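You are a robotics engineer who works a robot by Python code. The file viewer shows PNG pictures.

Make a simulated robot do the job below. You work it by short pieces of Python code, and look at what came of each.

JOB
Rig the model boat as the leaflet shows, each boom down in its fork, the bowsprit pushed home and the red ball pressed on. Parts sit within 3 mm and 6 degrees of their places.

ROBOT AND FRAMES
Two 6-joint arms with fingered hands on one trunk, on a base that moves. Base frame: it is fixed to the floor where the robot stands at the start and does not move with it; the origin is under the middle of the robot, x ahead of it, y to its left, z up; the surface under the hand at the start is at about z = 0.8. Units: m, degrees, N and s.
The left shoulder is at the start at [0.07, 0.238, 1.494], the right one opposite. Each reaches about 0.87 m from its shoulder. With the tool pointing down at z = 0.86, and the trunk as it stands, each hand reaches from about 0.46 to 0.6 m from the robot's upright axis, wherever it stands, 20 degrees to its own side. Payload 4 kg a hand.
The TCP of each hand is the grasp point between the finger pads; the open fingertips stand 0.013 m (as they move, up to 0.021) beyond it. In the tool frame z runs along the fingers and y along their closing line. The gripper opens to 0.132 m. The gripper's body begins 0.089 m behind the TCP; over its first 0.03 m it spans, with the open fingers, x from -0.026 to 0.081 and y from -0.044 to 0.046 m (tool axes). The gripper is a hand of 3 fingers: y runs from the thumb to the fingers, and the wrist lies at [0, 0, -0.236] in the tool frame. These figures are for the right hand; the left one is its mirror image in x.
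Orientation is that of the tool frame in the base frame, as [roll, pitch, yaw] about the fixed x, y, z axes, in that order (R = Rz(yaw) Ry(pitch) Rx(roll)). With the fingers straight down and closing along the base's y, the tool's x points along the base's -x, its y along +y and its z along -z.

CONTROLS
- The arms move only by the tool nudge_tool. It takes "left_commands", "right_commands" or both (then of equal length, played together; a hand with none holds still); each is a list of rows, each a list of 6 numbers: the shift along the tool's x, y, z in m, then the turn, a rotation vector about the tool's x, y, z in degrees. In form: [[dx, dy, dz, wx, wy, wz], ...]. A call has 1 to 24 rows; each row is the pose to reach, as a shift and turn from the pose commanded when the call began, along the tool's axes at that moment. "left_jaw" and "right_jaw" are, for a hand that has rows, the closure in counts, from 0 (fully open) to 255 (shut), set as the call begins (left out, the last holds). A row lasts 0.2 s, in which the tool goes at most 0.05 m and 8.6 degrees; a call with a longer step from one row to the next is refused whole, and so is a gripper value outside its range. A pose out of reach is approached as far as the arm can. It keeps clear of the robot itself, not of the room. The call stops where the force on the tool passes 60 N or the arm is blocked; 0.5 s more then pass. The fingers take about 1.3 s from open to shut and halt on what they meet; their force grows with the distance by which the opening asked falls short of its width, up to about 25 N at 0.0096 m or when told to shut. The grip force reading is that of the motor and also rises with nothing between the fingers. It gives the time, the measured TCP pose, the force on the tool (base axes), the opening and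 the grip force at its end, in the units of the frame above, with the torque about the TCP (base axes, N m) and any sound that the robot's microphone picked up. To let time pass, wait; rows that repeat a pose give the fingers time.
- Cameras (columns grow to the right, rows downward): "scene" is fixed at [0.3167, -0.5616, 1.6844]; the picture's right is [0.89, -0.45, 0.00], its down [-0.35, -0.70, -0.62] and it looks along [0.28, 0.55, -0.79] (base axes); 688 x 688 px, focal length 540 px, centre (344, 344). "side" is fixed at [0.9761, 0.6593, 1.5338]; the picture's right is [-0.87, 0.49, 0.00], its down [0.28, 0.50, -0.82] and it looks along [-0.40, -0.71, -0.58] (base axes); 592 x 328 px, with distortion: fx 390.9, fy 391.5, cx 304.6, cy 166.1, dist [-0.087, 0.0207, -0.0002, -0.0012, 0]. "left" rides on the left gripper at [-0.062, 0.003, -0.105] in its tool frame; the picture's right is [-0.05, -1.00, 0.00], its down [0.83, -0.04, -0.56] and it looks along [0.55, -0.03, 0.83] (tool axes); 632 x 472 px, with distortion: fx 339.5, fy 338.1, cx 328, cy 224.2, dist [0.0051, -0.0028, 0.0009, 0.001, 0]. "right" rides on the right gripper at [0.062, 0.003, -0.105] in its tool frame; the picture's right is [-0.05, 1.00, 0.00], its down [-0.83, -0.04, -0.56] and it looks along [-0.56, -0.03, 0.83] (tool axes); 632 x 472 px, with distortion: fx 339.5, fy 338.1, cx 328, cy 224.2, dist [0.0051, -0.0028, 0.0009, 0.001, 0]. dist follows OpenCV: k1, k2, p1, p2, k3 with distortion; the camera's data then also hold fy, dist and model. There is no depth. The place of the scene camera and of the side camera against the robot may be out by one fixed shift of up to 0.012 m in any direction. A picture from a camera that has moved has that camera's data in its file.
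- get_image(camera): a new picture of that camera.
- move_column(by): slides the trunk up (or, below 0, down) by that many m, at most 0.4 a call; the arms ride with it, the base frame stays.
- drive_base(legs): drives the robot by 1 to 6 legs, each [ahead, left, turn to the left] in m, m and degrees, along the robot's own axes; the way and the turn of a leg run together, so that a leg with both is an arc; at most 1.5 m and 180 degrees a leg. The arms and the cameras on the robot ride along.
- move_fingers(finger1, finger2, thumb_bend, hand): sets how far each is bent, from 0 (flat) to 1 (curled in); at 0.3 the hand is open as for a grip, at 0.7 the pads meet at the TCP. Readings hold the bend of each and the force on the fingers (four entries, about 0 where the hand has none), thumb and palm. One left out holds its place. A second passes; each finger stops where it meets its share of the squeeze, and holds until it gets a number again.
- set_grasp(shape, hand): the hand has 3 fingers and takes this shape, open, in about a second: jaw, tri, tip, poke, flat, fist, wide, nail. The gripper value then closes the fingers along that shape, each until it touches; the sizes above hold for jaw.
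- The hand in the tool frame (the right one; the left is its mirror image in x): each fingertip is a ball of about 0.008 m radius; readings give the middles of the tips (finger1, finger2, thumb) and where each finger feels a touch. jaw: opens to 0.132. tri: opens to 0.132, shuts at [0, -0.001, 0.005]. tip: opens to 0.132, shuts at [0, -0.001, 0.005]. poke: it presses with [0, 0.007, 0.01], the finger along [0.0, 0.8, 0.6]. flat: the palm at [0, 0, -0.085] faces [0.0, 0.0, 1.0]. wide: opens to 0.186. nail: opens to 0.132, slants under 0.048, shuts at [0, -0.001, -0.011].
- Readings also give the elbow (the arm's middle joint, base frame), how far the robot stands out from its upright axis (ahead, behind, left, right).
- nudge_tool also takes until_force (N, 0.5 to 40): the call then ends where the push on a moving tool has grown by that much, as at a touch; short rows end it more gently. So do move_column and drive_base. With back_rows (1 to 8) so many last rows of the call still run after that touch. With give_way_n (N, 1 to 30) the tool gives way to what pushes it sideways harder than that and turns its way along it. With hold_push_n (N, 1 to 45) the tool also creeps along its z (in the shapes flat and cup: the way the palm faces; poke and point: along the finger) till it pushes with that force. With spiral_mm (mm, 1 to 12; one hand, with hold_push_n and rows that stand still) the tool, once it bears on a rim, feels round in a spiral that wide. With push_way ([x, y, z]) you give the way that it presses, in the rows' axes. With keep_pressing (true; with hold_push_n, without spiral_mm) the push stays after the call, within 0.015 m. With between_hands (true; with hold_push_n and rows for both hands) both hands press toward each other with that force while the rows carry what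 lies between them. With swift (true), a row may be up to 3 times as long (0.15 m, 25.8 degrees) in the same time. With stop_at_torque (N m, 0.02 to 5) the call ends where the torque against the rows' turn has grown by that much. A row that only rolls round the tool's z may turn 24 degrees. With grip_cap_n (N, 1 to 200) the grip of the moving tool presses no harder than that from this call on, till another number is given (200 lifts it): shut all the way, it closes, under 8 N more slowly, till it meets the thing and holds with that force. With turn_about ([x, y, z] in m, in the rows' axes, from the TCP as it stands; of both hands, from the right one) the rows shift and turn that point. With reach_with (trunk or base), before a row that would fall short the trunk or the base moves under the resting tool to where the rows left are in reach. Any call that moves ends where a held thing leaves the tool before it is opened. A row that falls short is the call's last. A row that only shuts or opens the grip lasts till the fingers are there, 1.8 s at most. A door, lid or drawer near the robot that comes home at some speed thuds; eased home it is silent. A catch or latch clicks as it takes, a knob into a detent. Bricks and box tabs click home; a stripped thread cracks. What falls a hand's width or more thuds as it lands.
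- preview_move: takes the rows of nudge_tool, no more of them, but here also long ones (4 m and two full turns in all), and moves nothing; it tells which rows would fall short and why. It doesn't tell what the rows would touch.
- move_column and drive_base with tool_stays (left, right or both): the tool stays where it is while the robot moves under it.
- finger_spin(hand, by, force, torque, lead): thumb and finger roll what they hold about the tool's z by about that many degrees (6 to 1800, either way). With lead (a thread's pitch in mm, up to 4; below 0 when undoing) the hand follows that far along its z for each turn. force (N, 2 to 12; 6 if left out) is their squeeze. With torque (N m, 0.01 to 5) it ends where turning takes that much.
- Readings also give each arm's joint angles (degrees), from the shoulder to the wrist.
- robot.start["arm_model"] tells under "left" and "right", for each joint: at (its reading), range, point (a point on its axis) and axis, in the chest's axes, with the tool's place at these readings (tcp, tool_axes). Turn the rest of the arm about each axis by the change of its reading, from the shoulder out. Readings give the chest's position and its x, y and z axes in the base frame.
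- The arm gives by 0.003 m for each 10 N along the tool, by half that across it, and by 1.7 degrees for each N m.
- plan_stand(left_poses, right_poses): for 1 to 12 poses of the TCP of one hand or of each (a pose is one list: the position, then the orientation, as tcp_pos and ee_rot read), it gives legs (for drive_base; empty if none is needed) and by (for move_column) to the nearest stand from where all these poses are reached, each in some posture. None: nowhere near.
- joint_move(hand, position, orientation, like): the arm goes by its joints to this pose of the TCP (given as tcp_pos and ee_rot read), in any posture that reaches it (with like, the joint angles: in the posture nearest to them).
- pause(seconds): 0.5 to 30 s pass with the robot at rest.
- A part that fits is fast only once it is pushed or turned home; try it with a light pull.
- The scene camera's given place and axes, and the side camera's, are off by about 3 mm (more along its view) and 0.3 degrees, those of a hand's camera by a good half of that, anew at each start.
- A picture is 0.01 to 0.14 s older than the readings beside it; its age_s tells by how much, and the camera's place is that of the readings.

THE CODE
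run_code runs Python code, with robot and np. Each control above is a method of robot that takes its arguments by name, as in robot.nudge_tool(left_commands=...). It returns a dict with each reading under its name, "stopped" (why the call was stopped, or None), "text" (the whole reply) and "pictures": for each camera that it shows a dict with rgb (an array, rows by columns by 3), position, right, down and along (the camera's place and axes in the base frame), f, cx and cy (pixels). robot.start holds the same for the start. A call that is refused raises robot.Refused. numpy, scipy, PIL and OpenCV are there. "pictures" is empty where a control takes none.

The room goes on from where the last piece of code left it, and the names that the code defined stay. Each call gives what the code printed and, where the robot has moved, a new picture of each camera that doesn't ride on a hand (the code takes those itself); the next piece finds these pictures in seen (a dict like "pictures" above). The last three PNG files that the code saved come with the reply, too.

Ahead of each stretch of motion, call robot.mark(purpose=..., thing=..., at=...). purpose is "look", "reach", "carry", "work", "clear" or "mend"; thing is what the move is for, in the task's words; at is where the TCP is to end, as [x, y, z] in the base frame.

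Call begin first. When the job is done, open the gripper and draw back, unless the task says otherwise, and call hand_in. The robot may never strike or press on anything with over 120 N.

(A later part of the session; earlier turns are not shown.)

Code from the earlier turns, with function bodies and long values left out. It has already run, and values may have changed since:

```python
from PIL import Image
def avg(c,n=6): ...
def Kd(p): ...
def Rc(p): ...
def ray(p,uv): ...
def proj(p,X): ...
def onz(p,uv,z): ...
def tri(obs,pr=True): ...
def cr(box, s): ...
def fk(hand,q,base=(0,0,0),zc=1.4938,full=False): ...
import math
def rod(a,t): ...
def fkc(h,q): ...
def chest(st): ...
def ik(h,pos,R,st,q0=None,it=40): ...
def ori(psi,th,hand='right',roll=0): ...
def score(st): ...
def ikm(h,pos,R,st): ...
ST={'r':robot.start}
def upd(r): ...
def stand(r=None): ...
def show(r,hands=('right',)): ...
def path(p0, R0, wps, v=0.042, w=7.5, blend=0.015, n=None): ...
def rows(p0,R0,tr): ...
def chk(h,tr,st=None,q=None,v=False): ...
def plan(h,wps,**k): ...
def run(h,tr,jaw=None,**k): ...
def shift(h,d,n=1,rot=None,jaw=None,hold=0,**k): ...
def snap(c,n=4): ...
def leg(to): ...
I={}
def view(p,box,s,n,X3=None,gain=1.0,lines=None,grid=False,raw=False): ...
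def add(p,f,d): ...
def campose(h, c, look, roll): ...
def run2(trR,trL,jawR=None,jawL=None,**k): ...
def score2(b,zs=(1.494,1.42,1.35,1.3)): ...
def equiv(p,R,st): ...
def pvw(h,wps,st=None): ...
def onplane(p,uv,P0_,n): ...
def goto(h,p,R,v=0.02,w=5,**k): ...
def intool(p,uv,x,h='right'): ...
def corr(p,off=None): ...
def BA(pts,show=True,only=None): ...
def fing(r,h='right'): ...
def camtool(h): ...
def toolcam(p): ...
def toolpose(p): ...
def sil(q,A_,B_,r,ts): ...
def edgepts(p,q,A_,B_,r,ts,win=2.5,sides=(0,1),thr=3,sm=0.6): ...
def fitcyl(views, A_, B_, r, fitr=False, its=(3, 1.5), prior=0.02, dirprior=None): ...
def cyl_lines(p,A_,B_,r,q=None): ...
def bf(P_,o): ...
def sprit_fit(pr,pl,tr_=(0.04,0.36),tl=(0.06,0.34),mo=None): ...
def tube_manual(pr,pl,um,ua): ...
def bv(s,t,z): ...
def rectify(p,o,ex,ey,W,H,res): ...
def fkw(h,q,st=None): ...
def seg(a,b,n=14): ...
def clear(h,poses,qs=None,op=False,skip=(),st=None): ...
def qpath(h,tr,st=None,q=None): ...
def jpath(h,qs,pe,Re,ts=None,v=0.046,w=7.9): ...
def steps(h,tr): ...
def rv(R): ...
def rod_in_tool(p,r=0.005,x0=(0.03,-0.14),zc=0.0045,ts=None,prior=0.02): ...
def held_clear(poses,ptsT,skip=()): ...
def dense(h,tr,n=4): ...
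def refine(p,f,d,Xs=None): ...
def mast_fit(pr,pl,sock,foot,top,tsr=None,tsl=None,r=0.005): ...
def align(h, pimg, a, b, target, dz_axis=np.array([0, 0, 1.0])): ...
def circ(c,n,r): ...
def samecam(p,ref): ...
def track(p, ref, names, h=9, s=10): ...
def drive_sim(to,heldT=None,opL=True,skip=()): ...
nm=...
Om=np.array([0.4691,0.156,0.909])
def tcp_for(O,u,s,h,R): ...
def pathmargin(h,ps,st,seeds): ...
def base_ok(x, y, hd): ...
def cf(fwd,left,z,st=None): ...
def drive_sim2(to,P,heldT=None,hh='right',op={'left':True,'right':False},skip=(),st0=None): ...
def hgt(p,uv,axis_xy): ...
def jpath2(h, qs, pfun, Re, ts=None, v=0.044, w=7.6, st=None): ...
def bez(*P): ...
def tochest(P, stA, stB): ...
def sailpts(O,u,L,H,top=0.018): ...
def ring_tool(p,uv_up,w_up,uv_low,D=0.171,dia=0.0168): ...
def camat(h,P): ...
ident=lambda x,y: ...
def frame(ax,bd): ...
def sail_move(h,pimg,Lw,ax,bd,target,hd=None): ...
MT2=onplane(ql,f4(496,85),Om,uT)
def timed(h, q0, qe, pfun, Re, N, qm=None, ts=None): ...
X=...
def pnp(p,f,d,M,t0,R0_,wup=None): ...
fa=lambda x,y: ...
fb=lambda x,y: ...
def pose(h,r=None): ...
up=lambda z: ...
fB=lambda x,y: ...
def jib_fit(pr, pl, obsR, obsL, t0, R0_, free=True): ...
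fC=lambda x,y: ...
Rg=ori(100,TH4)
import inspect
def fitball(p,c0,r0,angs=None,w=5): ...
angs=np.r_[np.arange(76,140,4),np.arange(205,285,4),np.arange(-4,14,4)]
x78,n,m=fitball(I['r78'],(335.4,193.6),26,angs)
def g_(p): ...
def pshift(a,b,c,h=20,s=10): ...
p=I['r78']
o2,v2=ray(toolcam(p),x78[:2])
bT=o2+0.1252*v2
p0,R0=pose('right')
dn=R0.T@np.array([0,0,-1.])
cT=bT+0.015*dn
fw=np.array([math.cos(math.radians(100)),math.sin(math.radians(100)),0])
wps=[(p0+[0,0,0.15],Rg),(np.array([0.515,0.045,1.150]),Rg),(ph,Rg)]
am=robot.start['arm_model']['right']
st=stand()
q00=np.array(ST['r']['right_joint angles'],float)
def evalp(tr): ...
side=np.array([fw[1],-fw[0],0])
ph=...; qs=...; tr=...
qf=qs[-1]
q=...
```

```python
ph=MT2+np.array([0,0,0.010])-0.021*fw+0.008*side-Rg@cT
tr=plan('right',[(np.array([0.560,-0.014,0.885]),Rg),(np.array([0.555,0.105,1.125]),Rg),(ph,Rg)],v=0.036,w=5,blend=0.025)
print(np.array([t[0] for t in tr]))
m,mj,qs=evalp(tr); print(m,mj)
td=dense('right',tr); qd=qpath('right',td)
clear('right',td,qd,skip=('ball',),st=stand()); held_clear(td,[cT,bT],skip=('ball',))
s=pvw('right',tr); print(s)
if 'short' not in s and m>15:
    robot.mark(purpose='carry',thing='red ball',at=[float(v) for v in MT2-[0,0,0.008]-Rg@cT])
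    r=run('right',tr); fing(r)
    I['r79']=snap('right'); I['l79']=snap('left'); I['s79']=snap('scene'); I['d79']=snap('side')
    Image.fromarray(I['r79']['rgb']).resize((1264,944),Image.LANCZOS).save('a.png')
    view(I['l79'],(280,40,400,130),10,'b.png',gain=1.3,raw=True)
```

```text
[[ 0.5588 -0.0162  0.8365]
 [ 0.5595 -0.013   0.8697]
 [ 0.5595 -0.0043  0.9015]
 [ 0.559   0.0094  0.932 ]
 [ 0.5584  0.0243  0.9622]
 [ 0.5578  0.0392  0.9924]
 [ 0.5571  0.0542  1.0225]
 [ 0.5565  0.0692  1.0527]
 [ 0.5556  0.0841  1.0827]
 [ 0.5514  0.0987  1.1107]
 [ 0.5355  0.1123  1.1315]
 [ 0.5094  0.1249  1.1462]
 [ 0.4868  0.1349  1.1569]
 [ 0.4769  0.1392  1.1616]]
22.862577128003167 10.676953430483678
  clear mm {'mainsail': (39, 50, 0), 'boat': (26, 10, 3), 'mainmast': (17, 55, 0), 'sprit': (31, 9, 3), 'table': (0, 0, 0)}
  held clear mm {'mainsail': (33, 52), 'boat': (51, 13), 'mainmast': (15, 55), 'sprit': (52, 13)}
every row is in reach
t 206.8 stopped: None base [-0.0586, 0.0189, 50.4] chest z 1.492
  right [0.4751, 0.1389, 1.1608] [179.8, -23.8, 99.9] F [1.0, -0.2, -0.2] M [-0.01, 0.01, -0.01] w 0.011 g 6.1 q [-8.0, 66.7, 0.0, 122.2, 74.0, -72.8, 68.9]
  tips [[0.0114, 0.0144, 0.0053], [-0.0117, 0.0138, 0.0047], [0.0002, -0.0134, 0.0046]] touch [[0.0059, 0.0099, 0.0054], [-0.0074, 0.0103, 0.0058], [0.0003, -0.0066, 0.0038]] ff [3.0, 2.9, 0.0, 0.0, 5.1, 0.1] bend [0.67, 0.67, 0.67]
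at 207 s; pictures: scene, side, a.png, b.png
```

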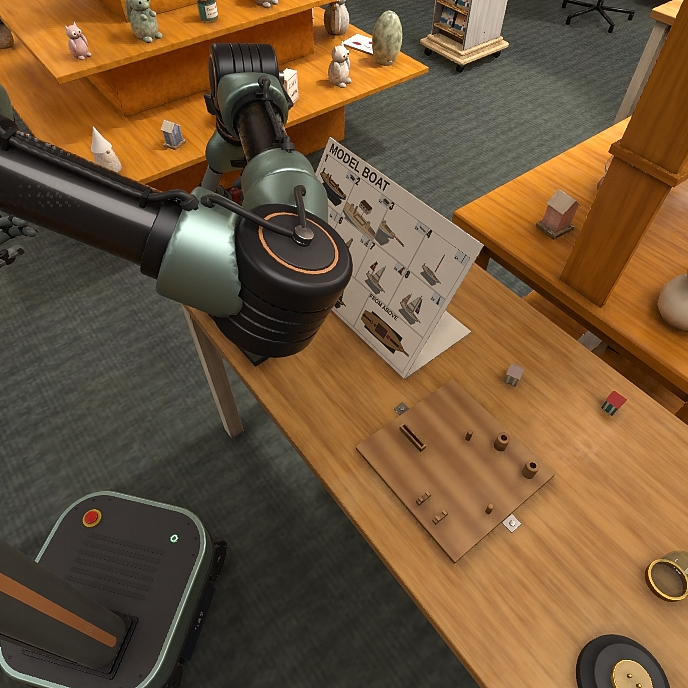

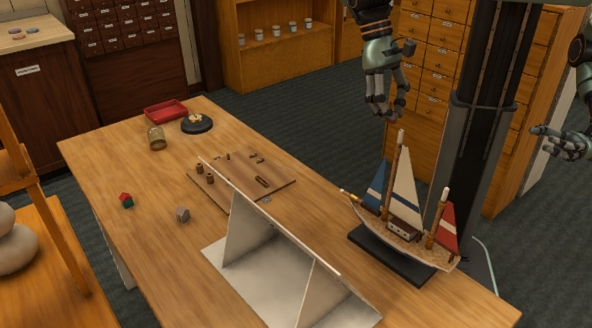

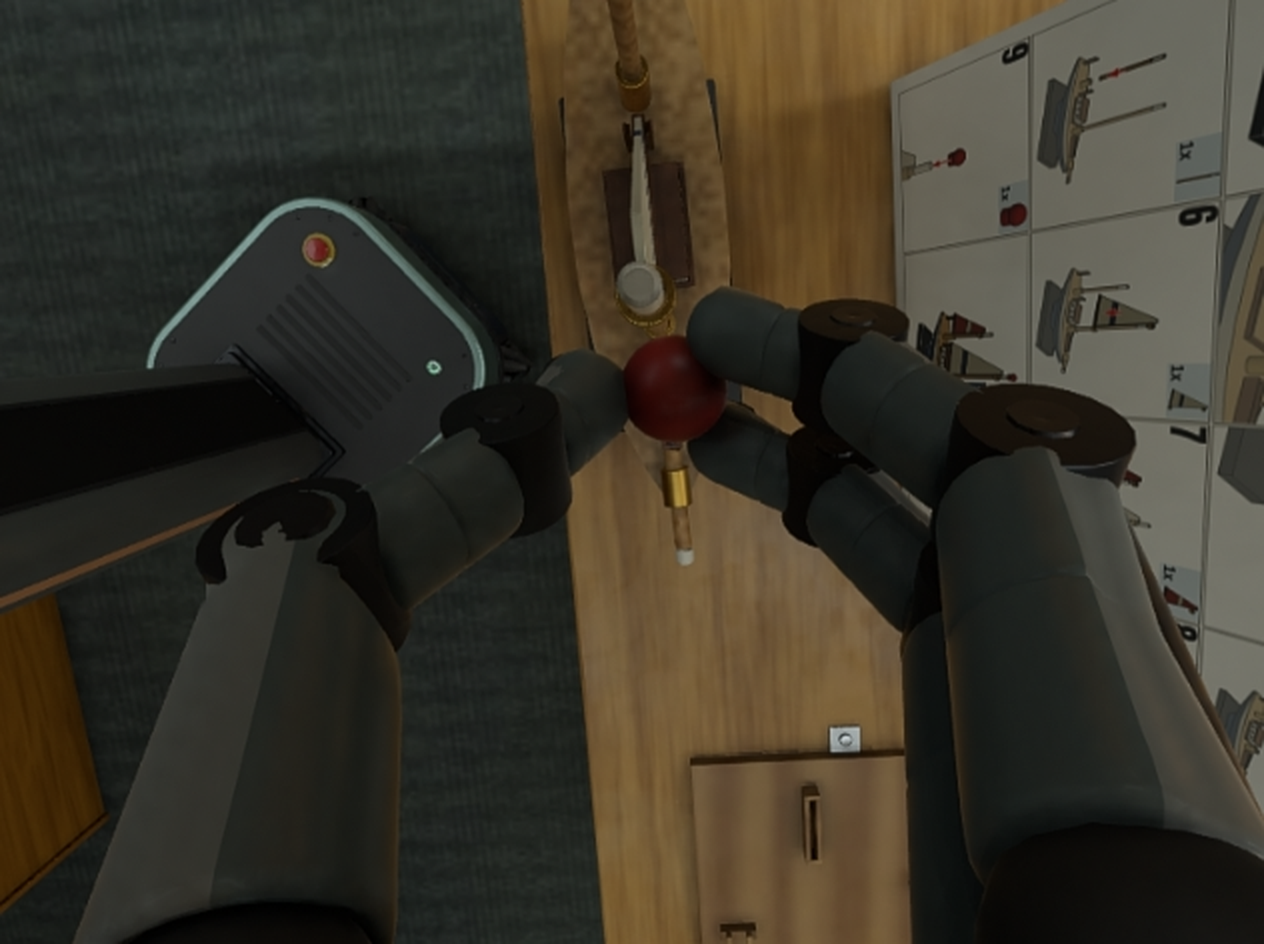

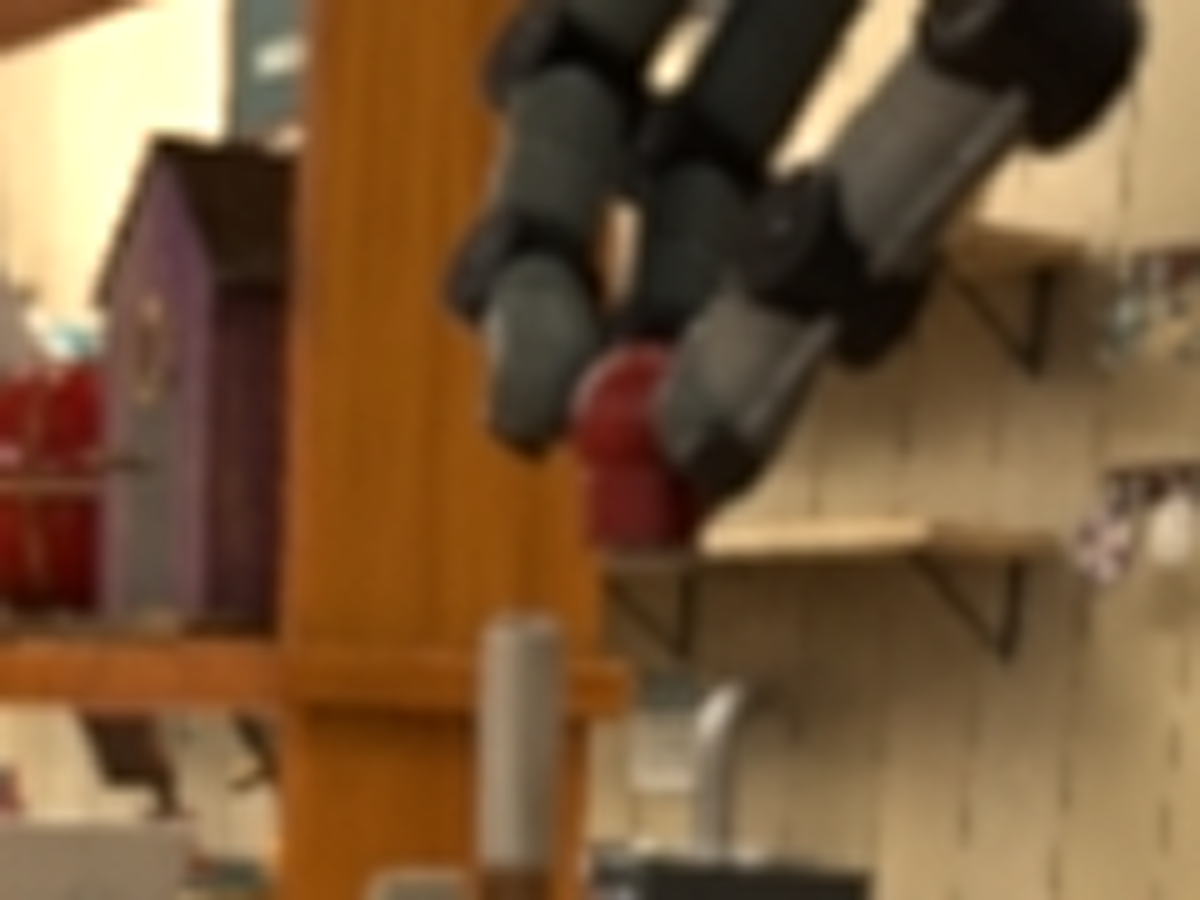

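```python
p=I['r79']
x79,n,m=fitball(p,(337,193.8),26,angs); print(x79,n,m,'was',x78)
print(nm)
view(p,(270,110,390,230),9,'a.png',gain=1.8,raw=True)
view(p,(250,0,400,300),4,'b.png',X3=[X[k] for k in nm]+[MT2],gain=1.5)
u=proj(corr(I['d79']),MT2).astype(int); A1=view(I['d79'],(u[0]-25,u[1]-30,u[0]+20,u[1]+15),14,None,gain=1.6)
u=proj(corr(I['s79']),MT2).astype(int); A2=view(I['s79'],(u[0]-15,u[1]-30,u[0]+30,u[1]+15),14,None,gain=1.6)
Image.fromarray(np.hstack([A1,A2])).save('c.png')
```

```text
[336.1045 193.811   25.9779] 41 0.09199422561306037 was [335.6817 193.4852  25.7393]
['sock main', 'sock miz', 'forkA1', 'forkA2', 'forkM1', 'forkM2', 'roofAF', 'roofAN', 'roofFF', 'ball', 'leaf TL', 'frame1', 'frame2', 'frame3', 'frame4', 'stern c']
at 207 s; pictures: a.png, b.png, c.png
```

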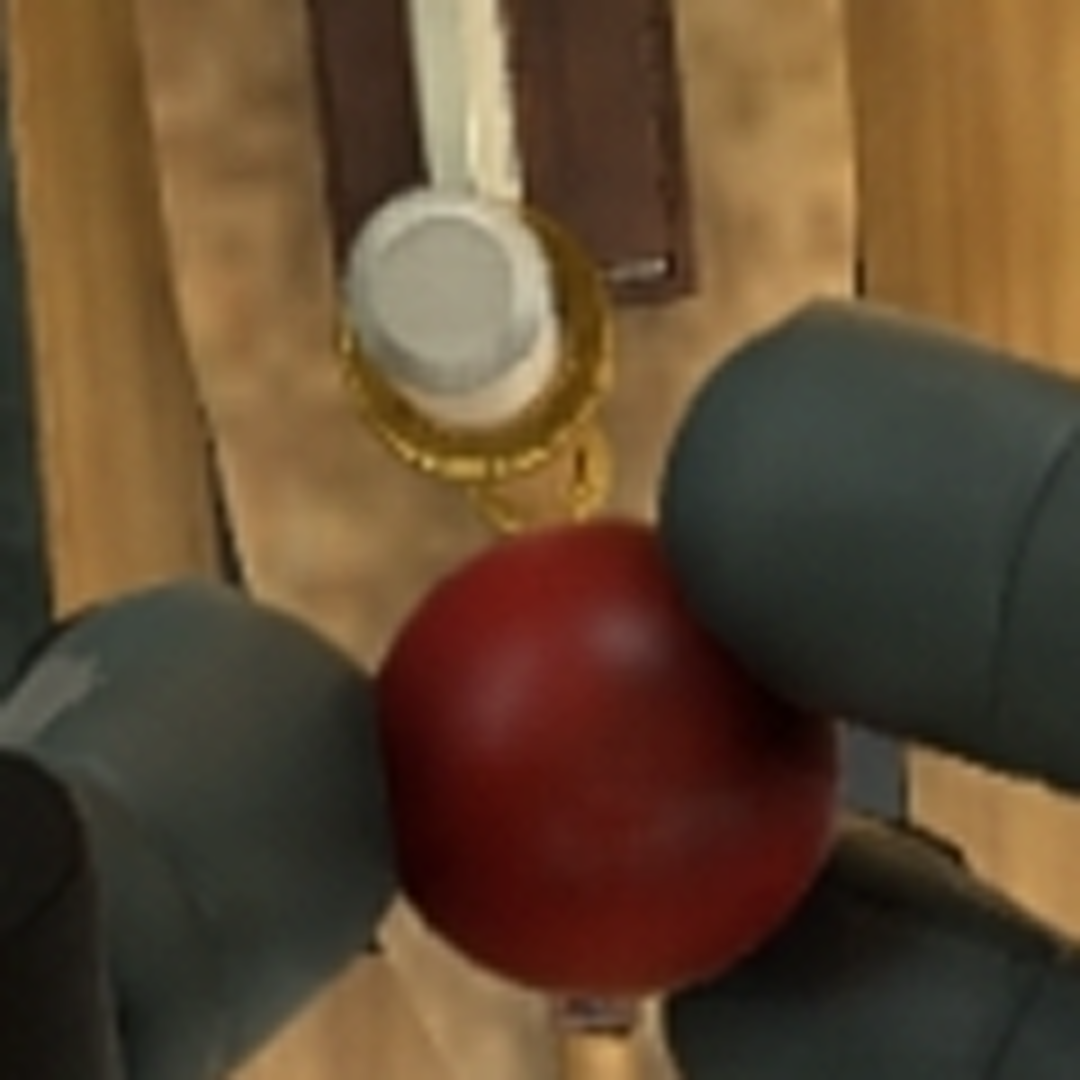

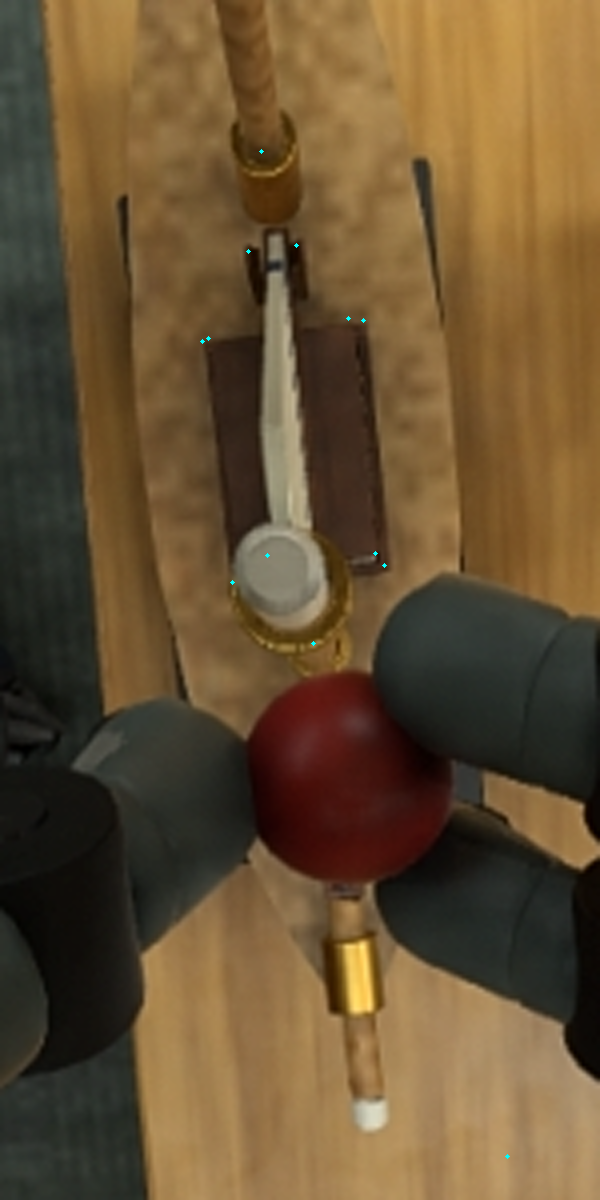

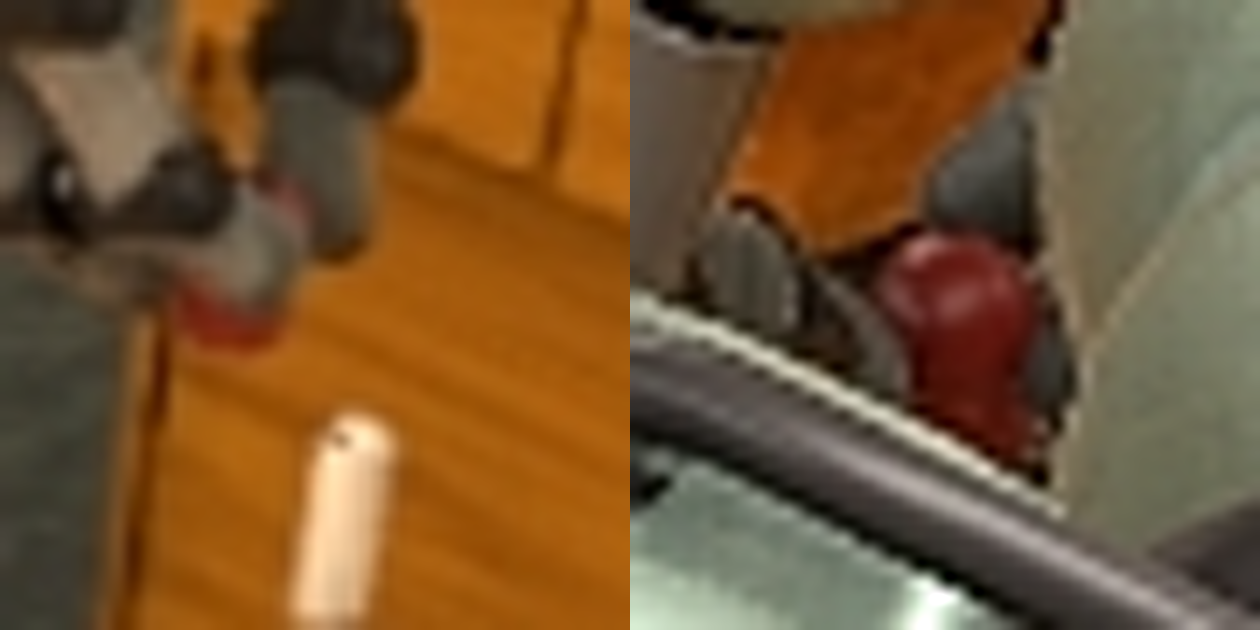

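```python
p=I['r79']; q=corr(p)
ob,vb=ray(q,x79[:2]); B79=ob+0.1246*vb
om,vm=ray(q,(319.1,141.8)); 
samecam(I['l79'],I['l70']); ql=corr(I['l79'])
print('left: MT2 px',proj(ql,MT2),'dist',np.linalg.norm(MT2-ql['position']),'cam',ql['position'])
# heights from the left camera
zt=hgt(I['l79'],(280+521/10-0.5,40+616/10-0.5),MT2[:2]); zc=hgt(I['l79'],(280+648/10-0.5,40+553/10-0.5),B79[:2]); print('mast top z',zt,'collar bottom z',zc,'ball z',B79[2])
t=(B79[2]-0.015-(zc-zt)-om[2])/vm[2]; M79=om+t*vm; print('M79',M79,'B79',B79,'diff',M79-B79)
def balllines(qq,c,ax=np.array([0,0,1.]),rc=0.0072):
    ax=ax/np.linalg.norm(ax)
    return [circ(c,c-qq['position'],0.0095),circ(c-0.015*ax,ax,rc)]+list(sil(qq,c-0.015*ax,c-0.006*ax,rc,np.linspace(0,1,3)))
def mastlines(qq,m):
    ax=(m-Om)/np.linalg.norm(m-Om)
    return [circ(m,ax,0.0035)]+list(sil(qq,m-0.03*ax,m-0.002*ax,0.0049,np.linspace(0,1,3)))
dW=MT2-M79; print('dW',dW)
ims=[]
for k in ('l79','d79','s79'):
    qq=corr(I[k]); u=proj(qq,(B79+dW+MT2)/2).astype(int); h=22 if k=='l79' else 18
    s_=22 if k=='l79' else 27
    a=view(I[k],(u[0]-h,u[1]-h-3,u[0]+h,u[1]+h-3),s_,None,gain=1.5,lines=balllines(qq,B79+dW)+mastlines(qq,MT2))
    Image.fromarray(a).save({'l79':'a.png','d79':'b.png','s79':'c.png'}[k])
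```

```text
left: MT2 px [331.8424 101.8223] dist 0.46333693424373235 cam [0.0347 0.3256 1.1123]
mast top z 1.1329404713358802 collar bottom z 1.1423960908341315 ball z 1.1565352768379153
M79 [0.4691 0.1606 1.1321] B79 [0.4787 0.1415 1.1565] diff [-0.0097  0.0192 -0.0245]
dW [-0.0014  0.0013  0.    ]
at 207 s; pictures: a.png, b.png, c.png
```

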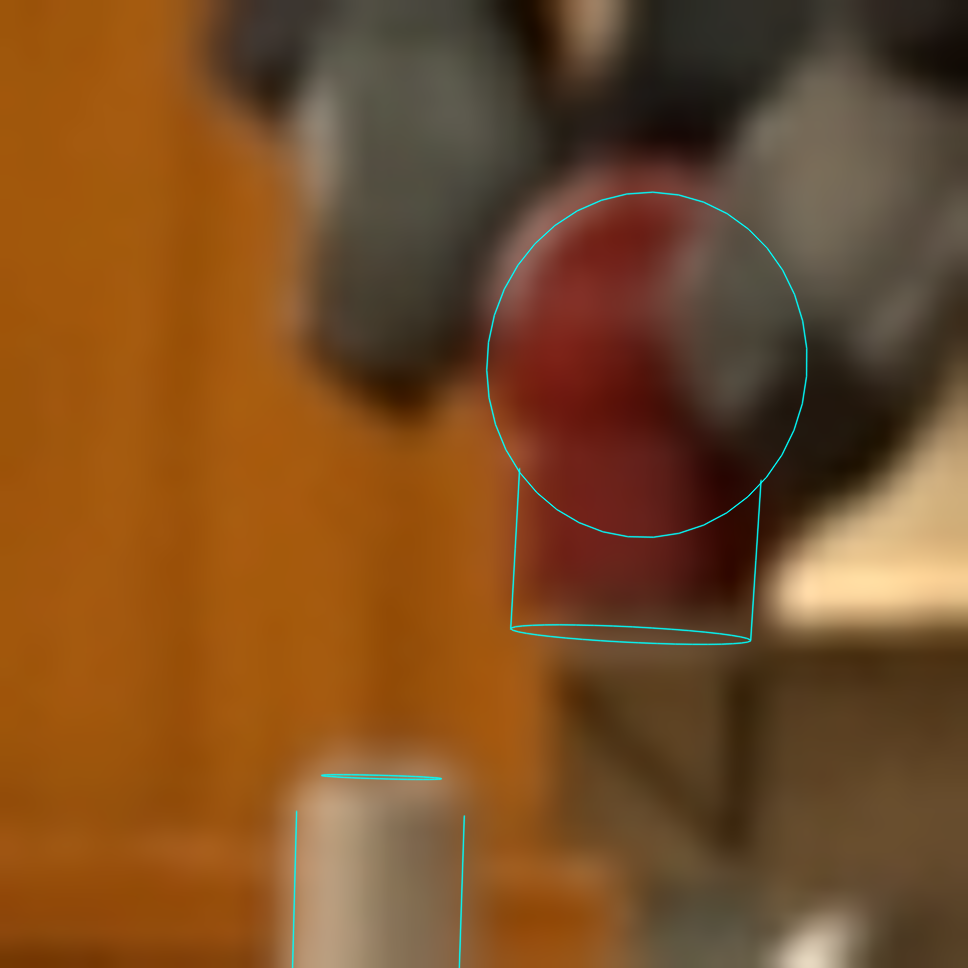

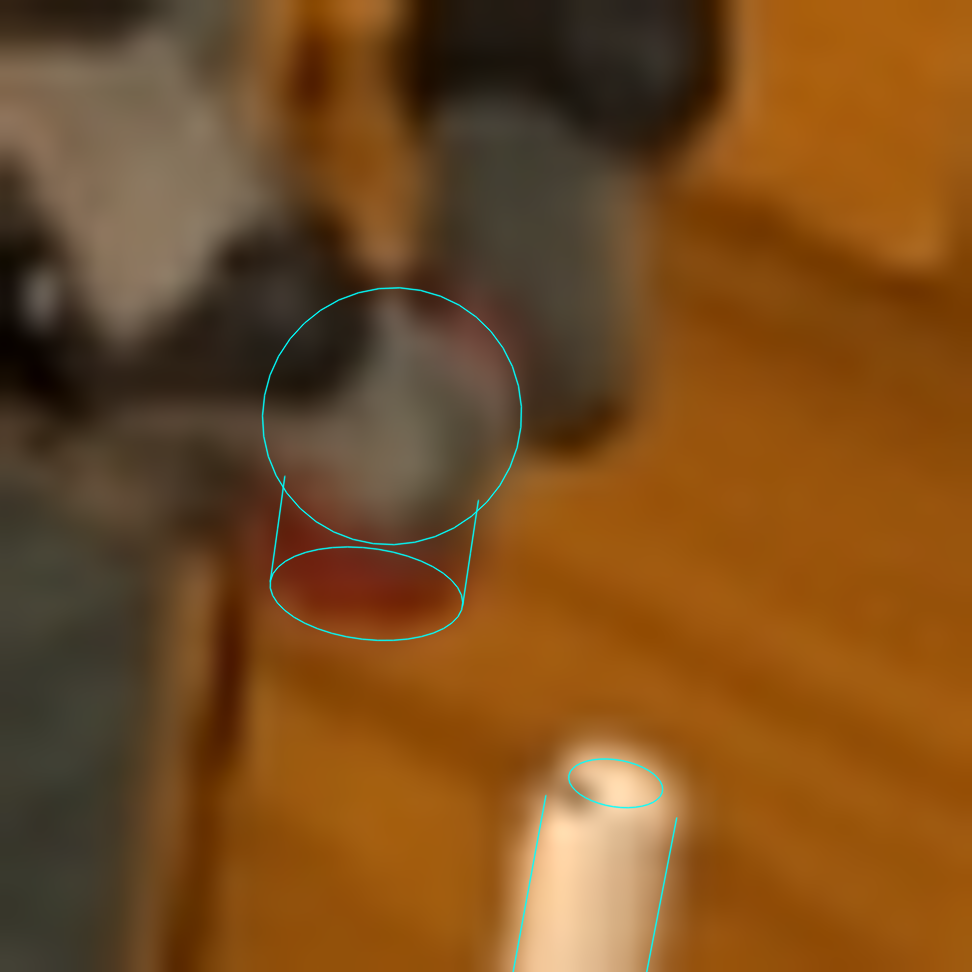

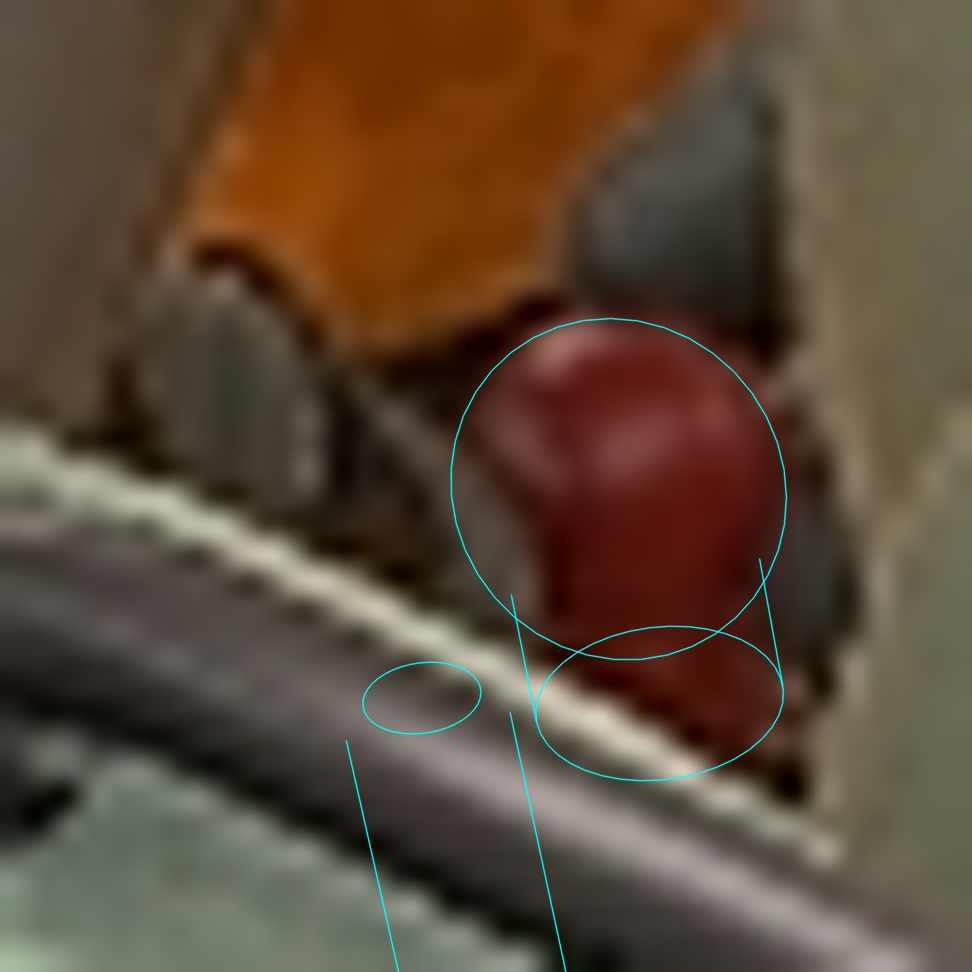

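```python
p0,R0=pose('right')
d=np.array([-0.0093,0.0197,0]); 
tr=[(p0+d*0.35+[0,0,-0.001],R0),(p0+d*0.8+[0,0,-0.003],R0),(p0+d+[0,0,-0.005],R0),(p0+d+[0,0,-0.006],R0)]
r=run('right',tr); fing(r)
I['r80']=snap('right'); I['l80']=snap('left'); I['s80']=snap('scene'); I['d80']=snap('side'); samecam(I['l80'],I['l70'])
def tview(n,c,m=None,ax=np.array([0,0,1.]),f='a.png'):
    m=MT2 if m is None else m; ims=[]
    for k in ('l','d'):
        p=I[k+n]; qq=corr(p); u=proj(qq,MT2).astype(int); h=16
        ims.append(view(p,(u[0]-h,u[1]-24,u[0]+h,u[1]+16),20,None,gain=1.5,lines=(balllines(qq,c,ax)+mastlines(qq,m)) if c is not None else None))
    Image.fromarray(np.hstack(ims)).save(f)
tview('80',None,f='a.png'); tview('80',np.array([MT2[0],MT2[1],MT2[2]+0.0195]),f='b.png')
view(I['r80'],(250,60,420,330),4,'c.png',gain=1.6,raw=True)
print(fitball(I['r80'],(337,193.8),26,angs))
```

```text
t 208.0 stopped: None base [-0.0586, 0.0189, 50.4] chest z 1.492
  right [0.4657, 0.1585, 1.1553] [179.8, -23.8, 100.0] F [-0.6, -0.2, 0.4] M [-0.01, -0.01, 0.01] w 0.011 g 5.8 q [-2.3, 53.4, 0.0, 122.0, 65.7, -84.3, 67.5]
  tips [[0.0114, 0.0144, 0.0053], [-0.0117, 0.0138, 0.0047], [0.0002, -0.0134, 0.0046]] touch [[0.0071, 0.0106, 0.0059], [-0.0064, 0.0096, 0.0065], [-0.0007, -0.0073, 0.0037]] ff [3.2, 2.9, 0.0, 0.0, 5.1, 0.1] bend [0.67, 0.67, 0.67]
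(array([336.2684, 193.8001,  26.0802]), 41, np.float64(0.08402348283629024))
at 208 s; pictures: scene, side, a.png, b.png, c.png
```

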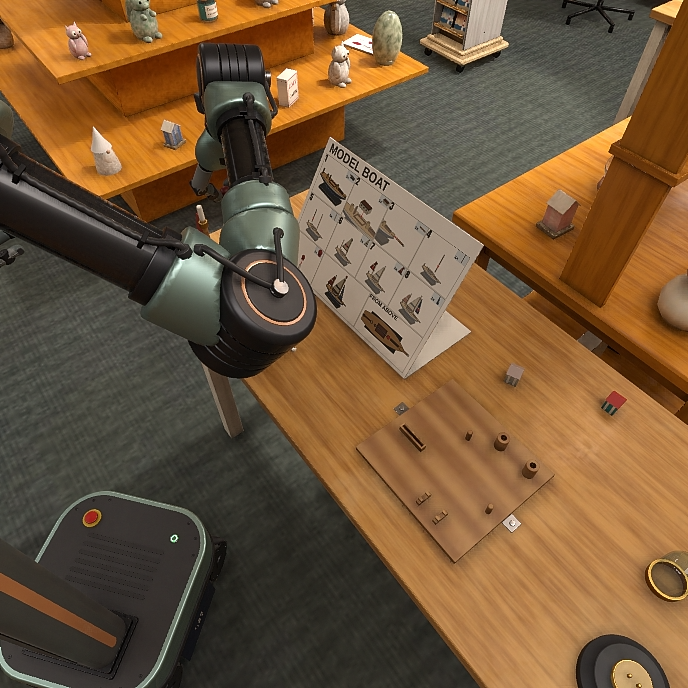

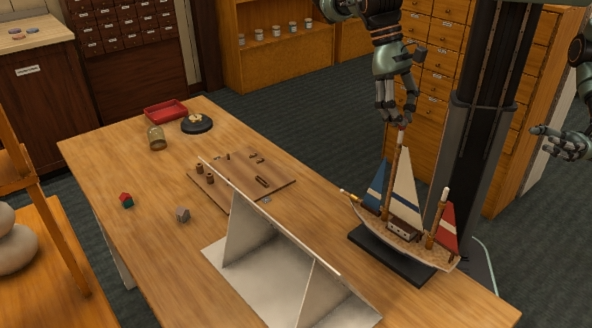

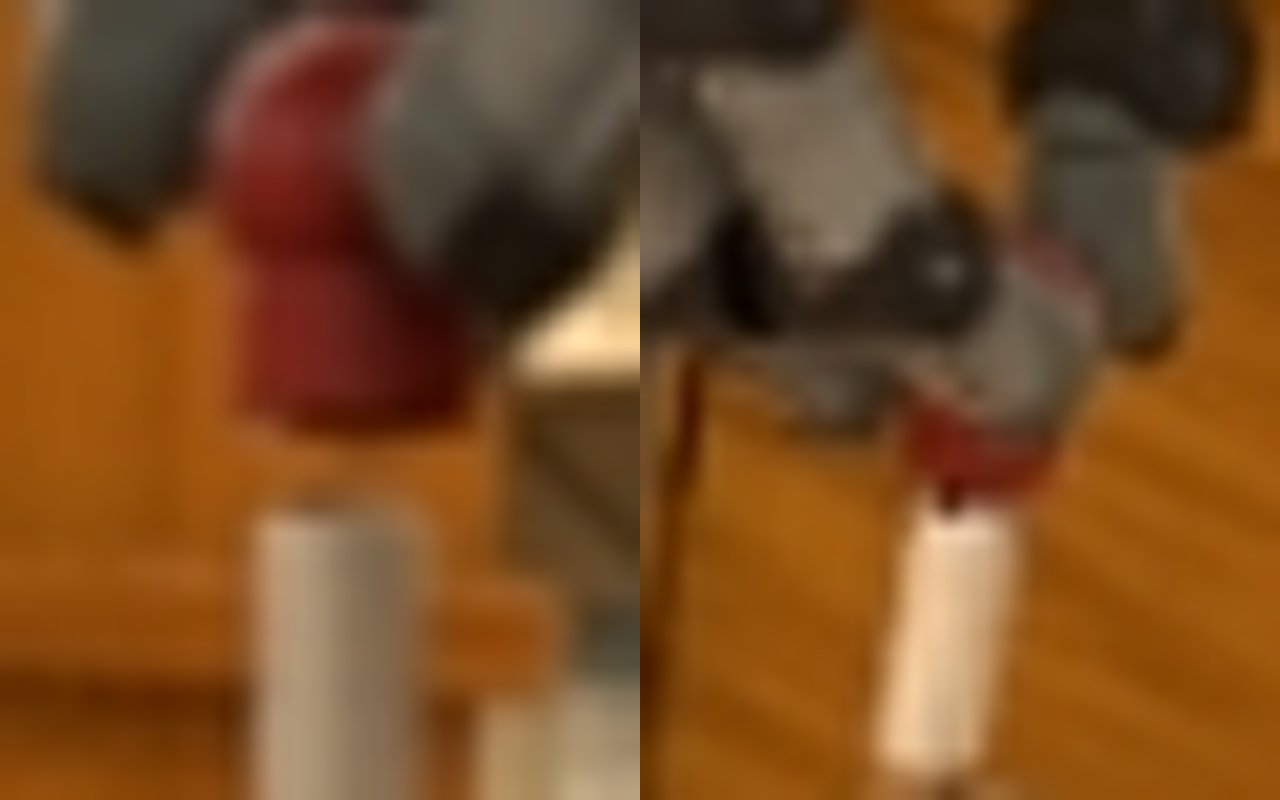

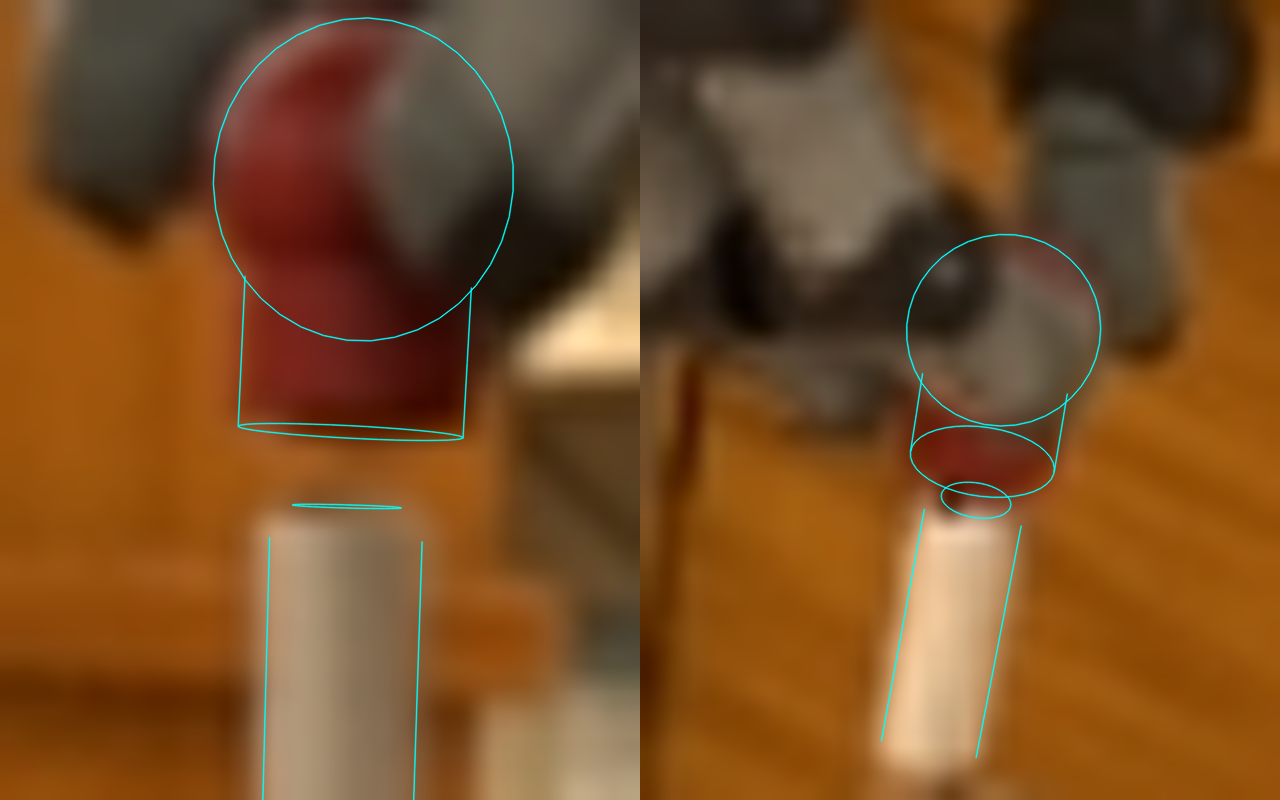

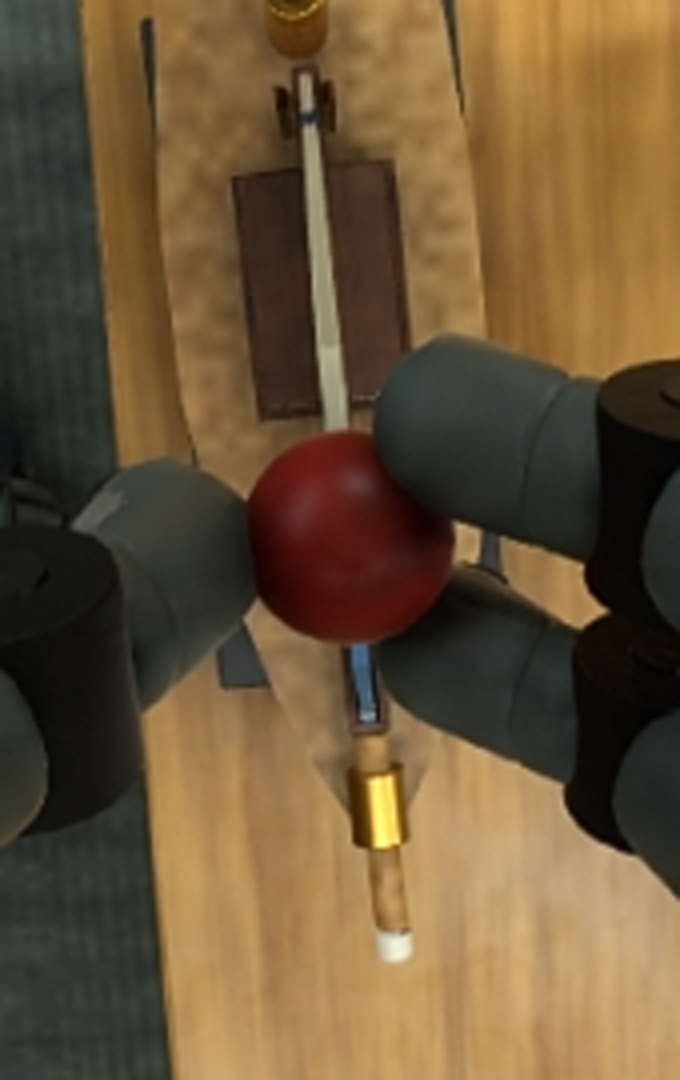

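```python
p0,R0=pose('right'); pA=p0.copy()
c=np.array([0.0002,0.0005,0])
tr=[(p0+c*min(1,(i+1)/2)+[0,0,-0.002*(i+1)],R0) for i in range(8)]
r=run('right',tr,until_force=2.5); fing(r); print(r['text'][-600:])
I['r81']=snap('right'); I['l81']=snap('left'); I['d81']=snap('side'); samecam(I['l81'],I['l70'])
tview('81',None,f='a.png')
view(I['r81'],(250,60,420,330),4,'c.png',gain=1.6,raw=True)
print(fitball(I['r81'],(337,193.8),26,angs), pose('right')[0]-pA)
```

```text
t 210.3 stopped: stopped in row 8 (right hand): the force on the tool changed by as much as was asked; the commanded pose now lies on the row's line, as far along as the tool got base [-0.0586, 0.0189, 50.4] chest z 1.4911
  right [0.4666, 0.1599, 1.1422] [179.8, -23.8, 100.0] F [0.0, -1.1, 1.0] M [0.01, -0.01, 0.01] w 0.011 g 6.8 q [-3.0, 51.1, 0.0, 120.7, 63.6, -84.2, 65.7]
  tips [[0.0114, 0.0144, 0.0053], [-0.0118, 0.0125, 0.0049], [0.0002, -0.0134, 0.0046]] touch [[0.0082, 0.0103, 0.0066], [-0.0067, 0.01, 0.0057], [0.0002, -0.0061, 0.0039]] ff [4.2, 3.0, 0.1, 0.0, 5.3, 0.1] bend [0.67, 0.67, 0.67]
0.0039]]
right_joint angles: [-3.0, 51.1, 0.0, 120.7, 63.6, -84.2, 65.7]
right_elbow: [0.3728, -0.224, 1.2897]
right joints allow a turn about the tool's z of: [100.0, -230.0]
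trunk travel left (down, up): [-0.938, 0.002]
robot x, y, heading: [-0.0586, 0.0189, 50.4]
stands out: [0.49, 0.258, 0.292, 0.568]
chest position: [-0.0545, 0.0173, 1.4911]
chest axes: [[0.6386, 0.7695, -0.0012], [-0.7695, 0.6386, 0.0009], [0.0014, 0.0003, 1.0]]
stopped in row 8 (right hand): the force on the tool changed by as much as was asked; the commanded pose now lies on the row's line, as far along as the tool got
(array([336.1778, 193.9244,  26.1169]), 41, np.float64(0.11368280916749285)) [ 0.0009  0.0014 -0.0131]
at 210 s; pictures: scene, side, a.png, c.png
```

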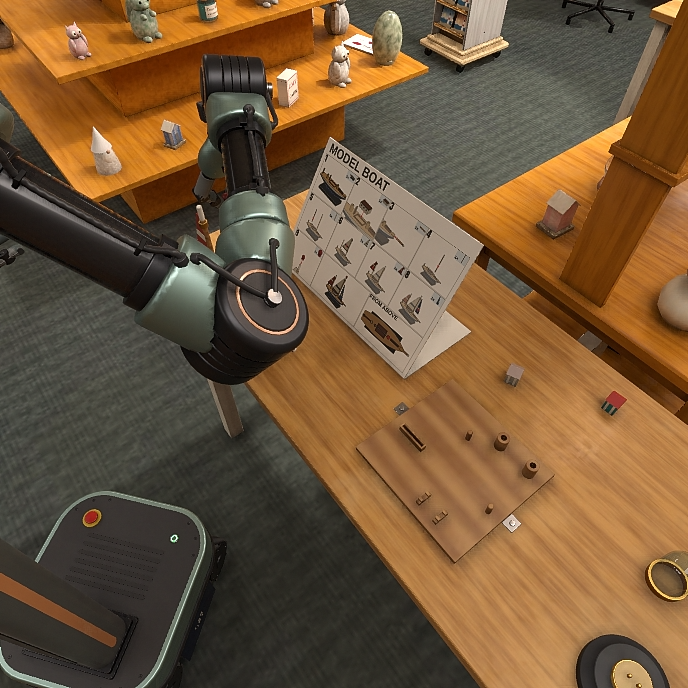

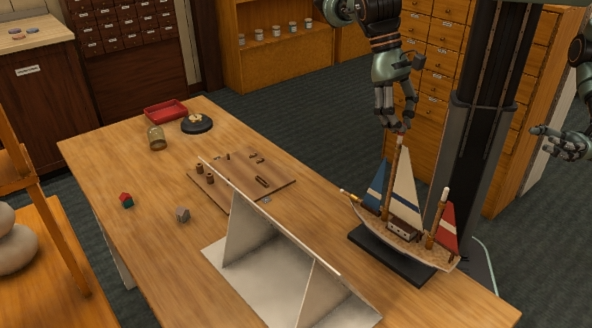

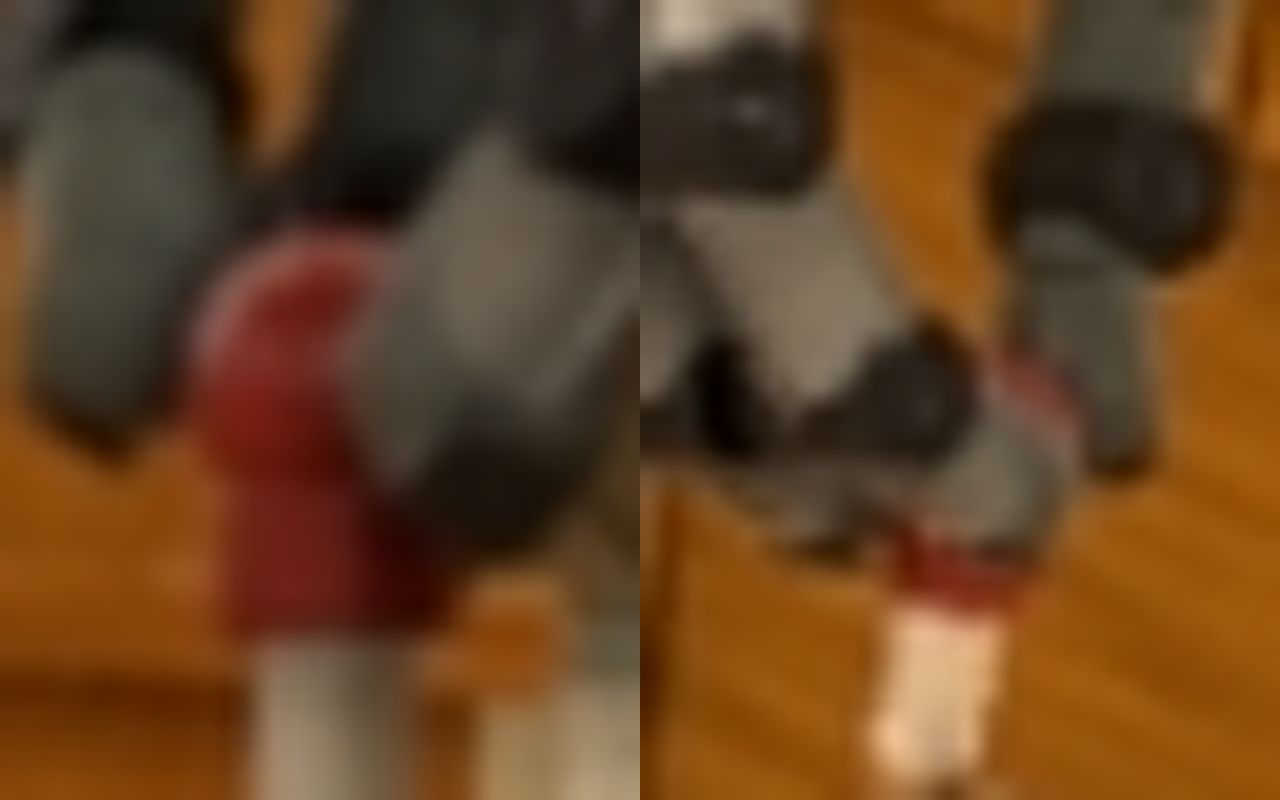

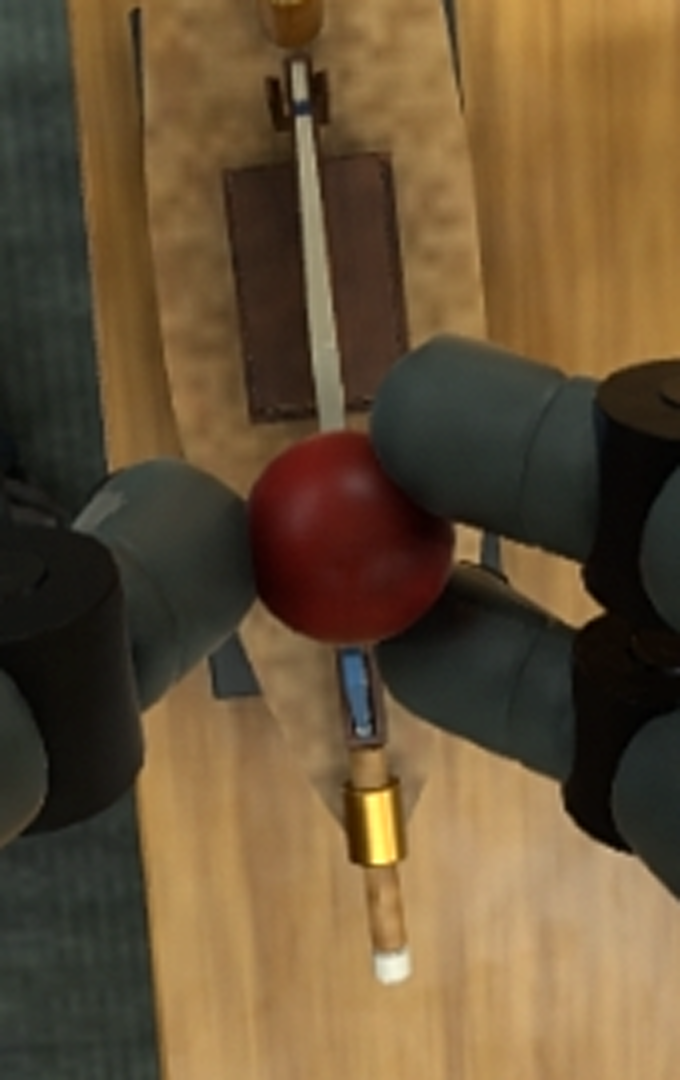

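```python
p0,R0=pose('right'); pB=p0.copy()
robot.mark(purpose='work',thing='red ball',at=[float(v) for v in p0-[0,0,0.003]])
tr=[(p0,R0)]+[(p0+[0,0,-0.0012*(i+1)],R0) for i in range(8)]
r=run('right',tr,jaw=255,grip_cap_n=18,until_force=11); fing(r); print(r['text'][:300]); print([ (k,r[k]) for k in r if 'sound' in k or 'hear' in k or 'mic' in k])
I['r82']=snap('right'); I['l82']=snap('left'); I['d82']=snap('side'); samecam(I['l82'],I['l70'])
tview('82',None,f='a.png')
view(I['r82'],(250,60,420,330),4,'c.png',gain=1.6,raw=True)
print(fitball(I['r82'],(337,193.8),26,angs), pose('right')[0]-pB); print(r['text'][-700:])
```

```text
t 212.3 stopped: stopped in row 8 (right hand): the force on the tool changed by as much as was asked; the commanded pose now lies on the row's line, as far along as the tool got base [-0.0586, 0.0189, 50.4] chest z 1.4911
  right [0.466, 0.1608, 1.1415] [179.3, -24.0, 100.3] F [0.7, -0.5, 1.2] M [-0.01, -0.03, -0.01] w 0.0105 g 17.9 q [-3.2, 51.1, 0.0, 120.8, 63.3, -83.7, 65.5]
  tips [[0.0125, 0.0127, 0.0045], [-0.0118, 0.0125, 0.0049], [-0.0001, -0.0114, 0.0029]] touch [[0.0073, 0.0099, 0.0051], [-0.0071, 0.0091, 0.0051], [0.0014, -0.006, 0.0035]] ff [11.3, 9.0, 0.0, 0.1, 16.9, 0.0] bend [0.67, 0.67, 0.67]
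time_s: 212.3
left_tcp_pos: [0.1441, 0.2838, 1.0845]
left_ee_rot: [0.3, 73.6, -19.2]
left_ft_force: [-0.8, 0.6, 0.9]
left_moment: [0.01, 0.01, 0.04]
left_width: 0.0388
left_finger_force: 0.1
left_shape: jaw
left_bend: [0.58, 0.58, 0.58]
left_finger forces: [0.0, 0.0, 0.0, 0.1, 0.1, 0.0]
left_fingert
[('heard', 'snap')]
(array([336.8281, 194.654 ,  26.0858]), 41, np.float64(0.0992146924274877)) [-0.0006  0.0009 -0.0007]
029]]
right_touch: [[0.0073, 0.0099, 0.0051], [-0.0071, 0.0091, 0.0051], [0.0014, -0.006, 0.0035]]
right_joint angles: [-3.2, 51.1, 0.0, 120.8, 63.3, -83.7, 65.5]
right_elbow: [0.3762, -0.2252, 1.2894]
right joints allow a turn about the tool's z of: [100.0, -230.0]
trunk travel left (down, up): [-0.938, 0.002]
robot x, y, heading: [-0.0586, 0.0189, 50.4]
stands out: [0.49, 0.258, 0.292, 0.568]
chest position: [-0.0549, 0.0169, 1.4911]
chest axes: [[0.6386, 0.7695, -0.0008], [-0.7695, 0.6386, 0.0008], [0.0011, 0.0, 1.0]]
heard: snap
stopped in row 8 (right hand): the force on the tool changed by as much as was asked; the commanded pose now lies on the row's line, as far along as the tool got
at 212 s; pictures: scene, side, a.png, c.png
```

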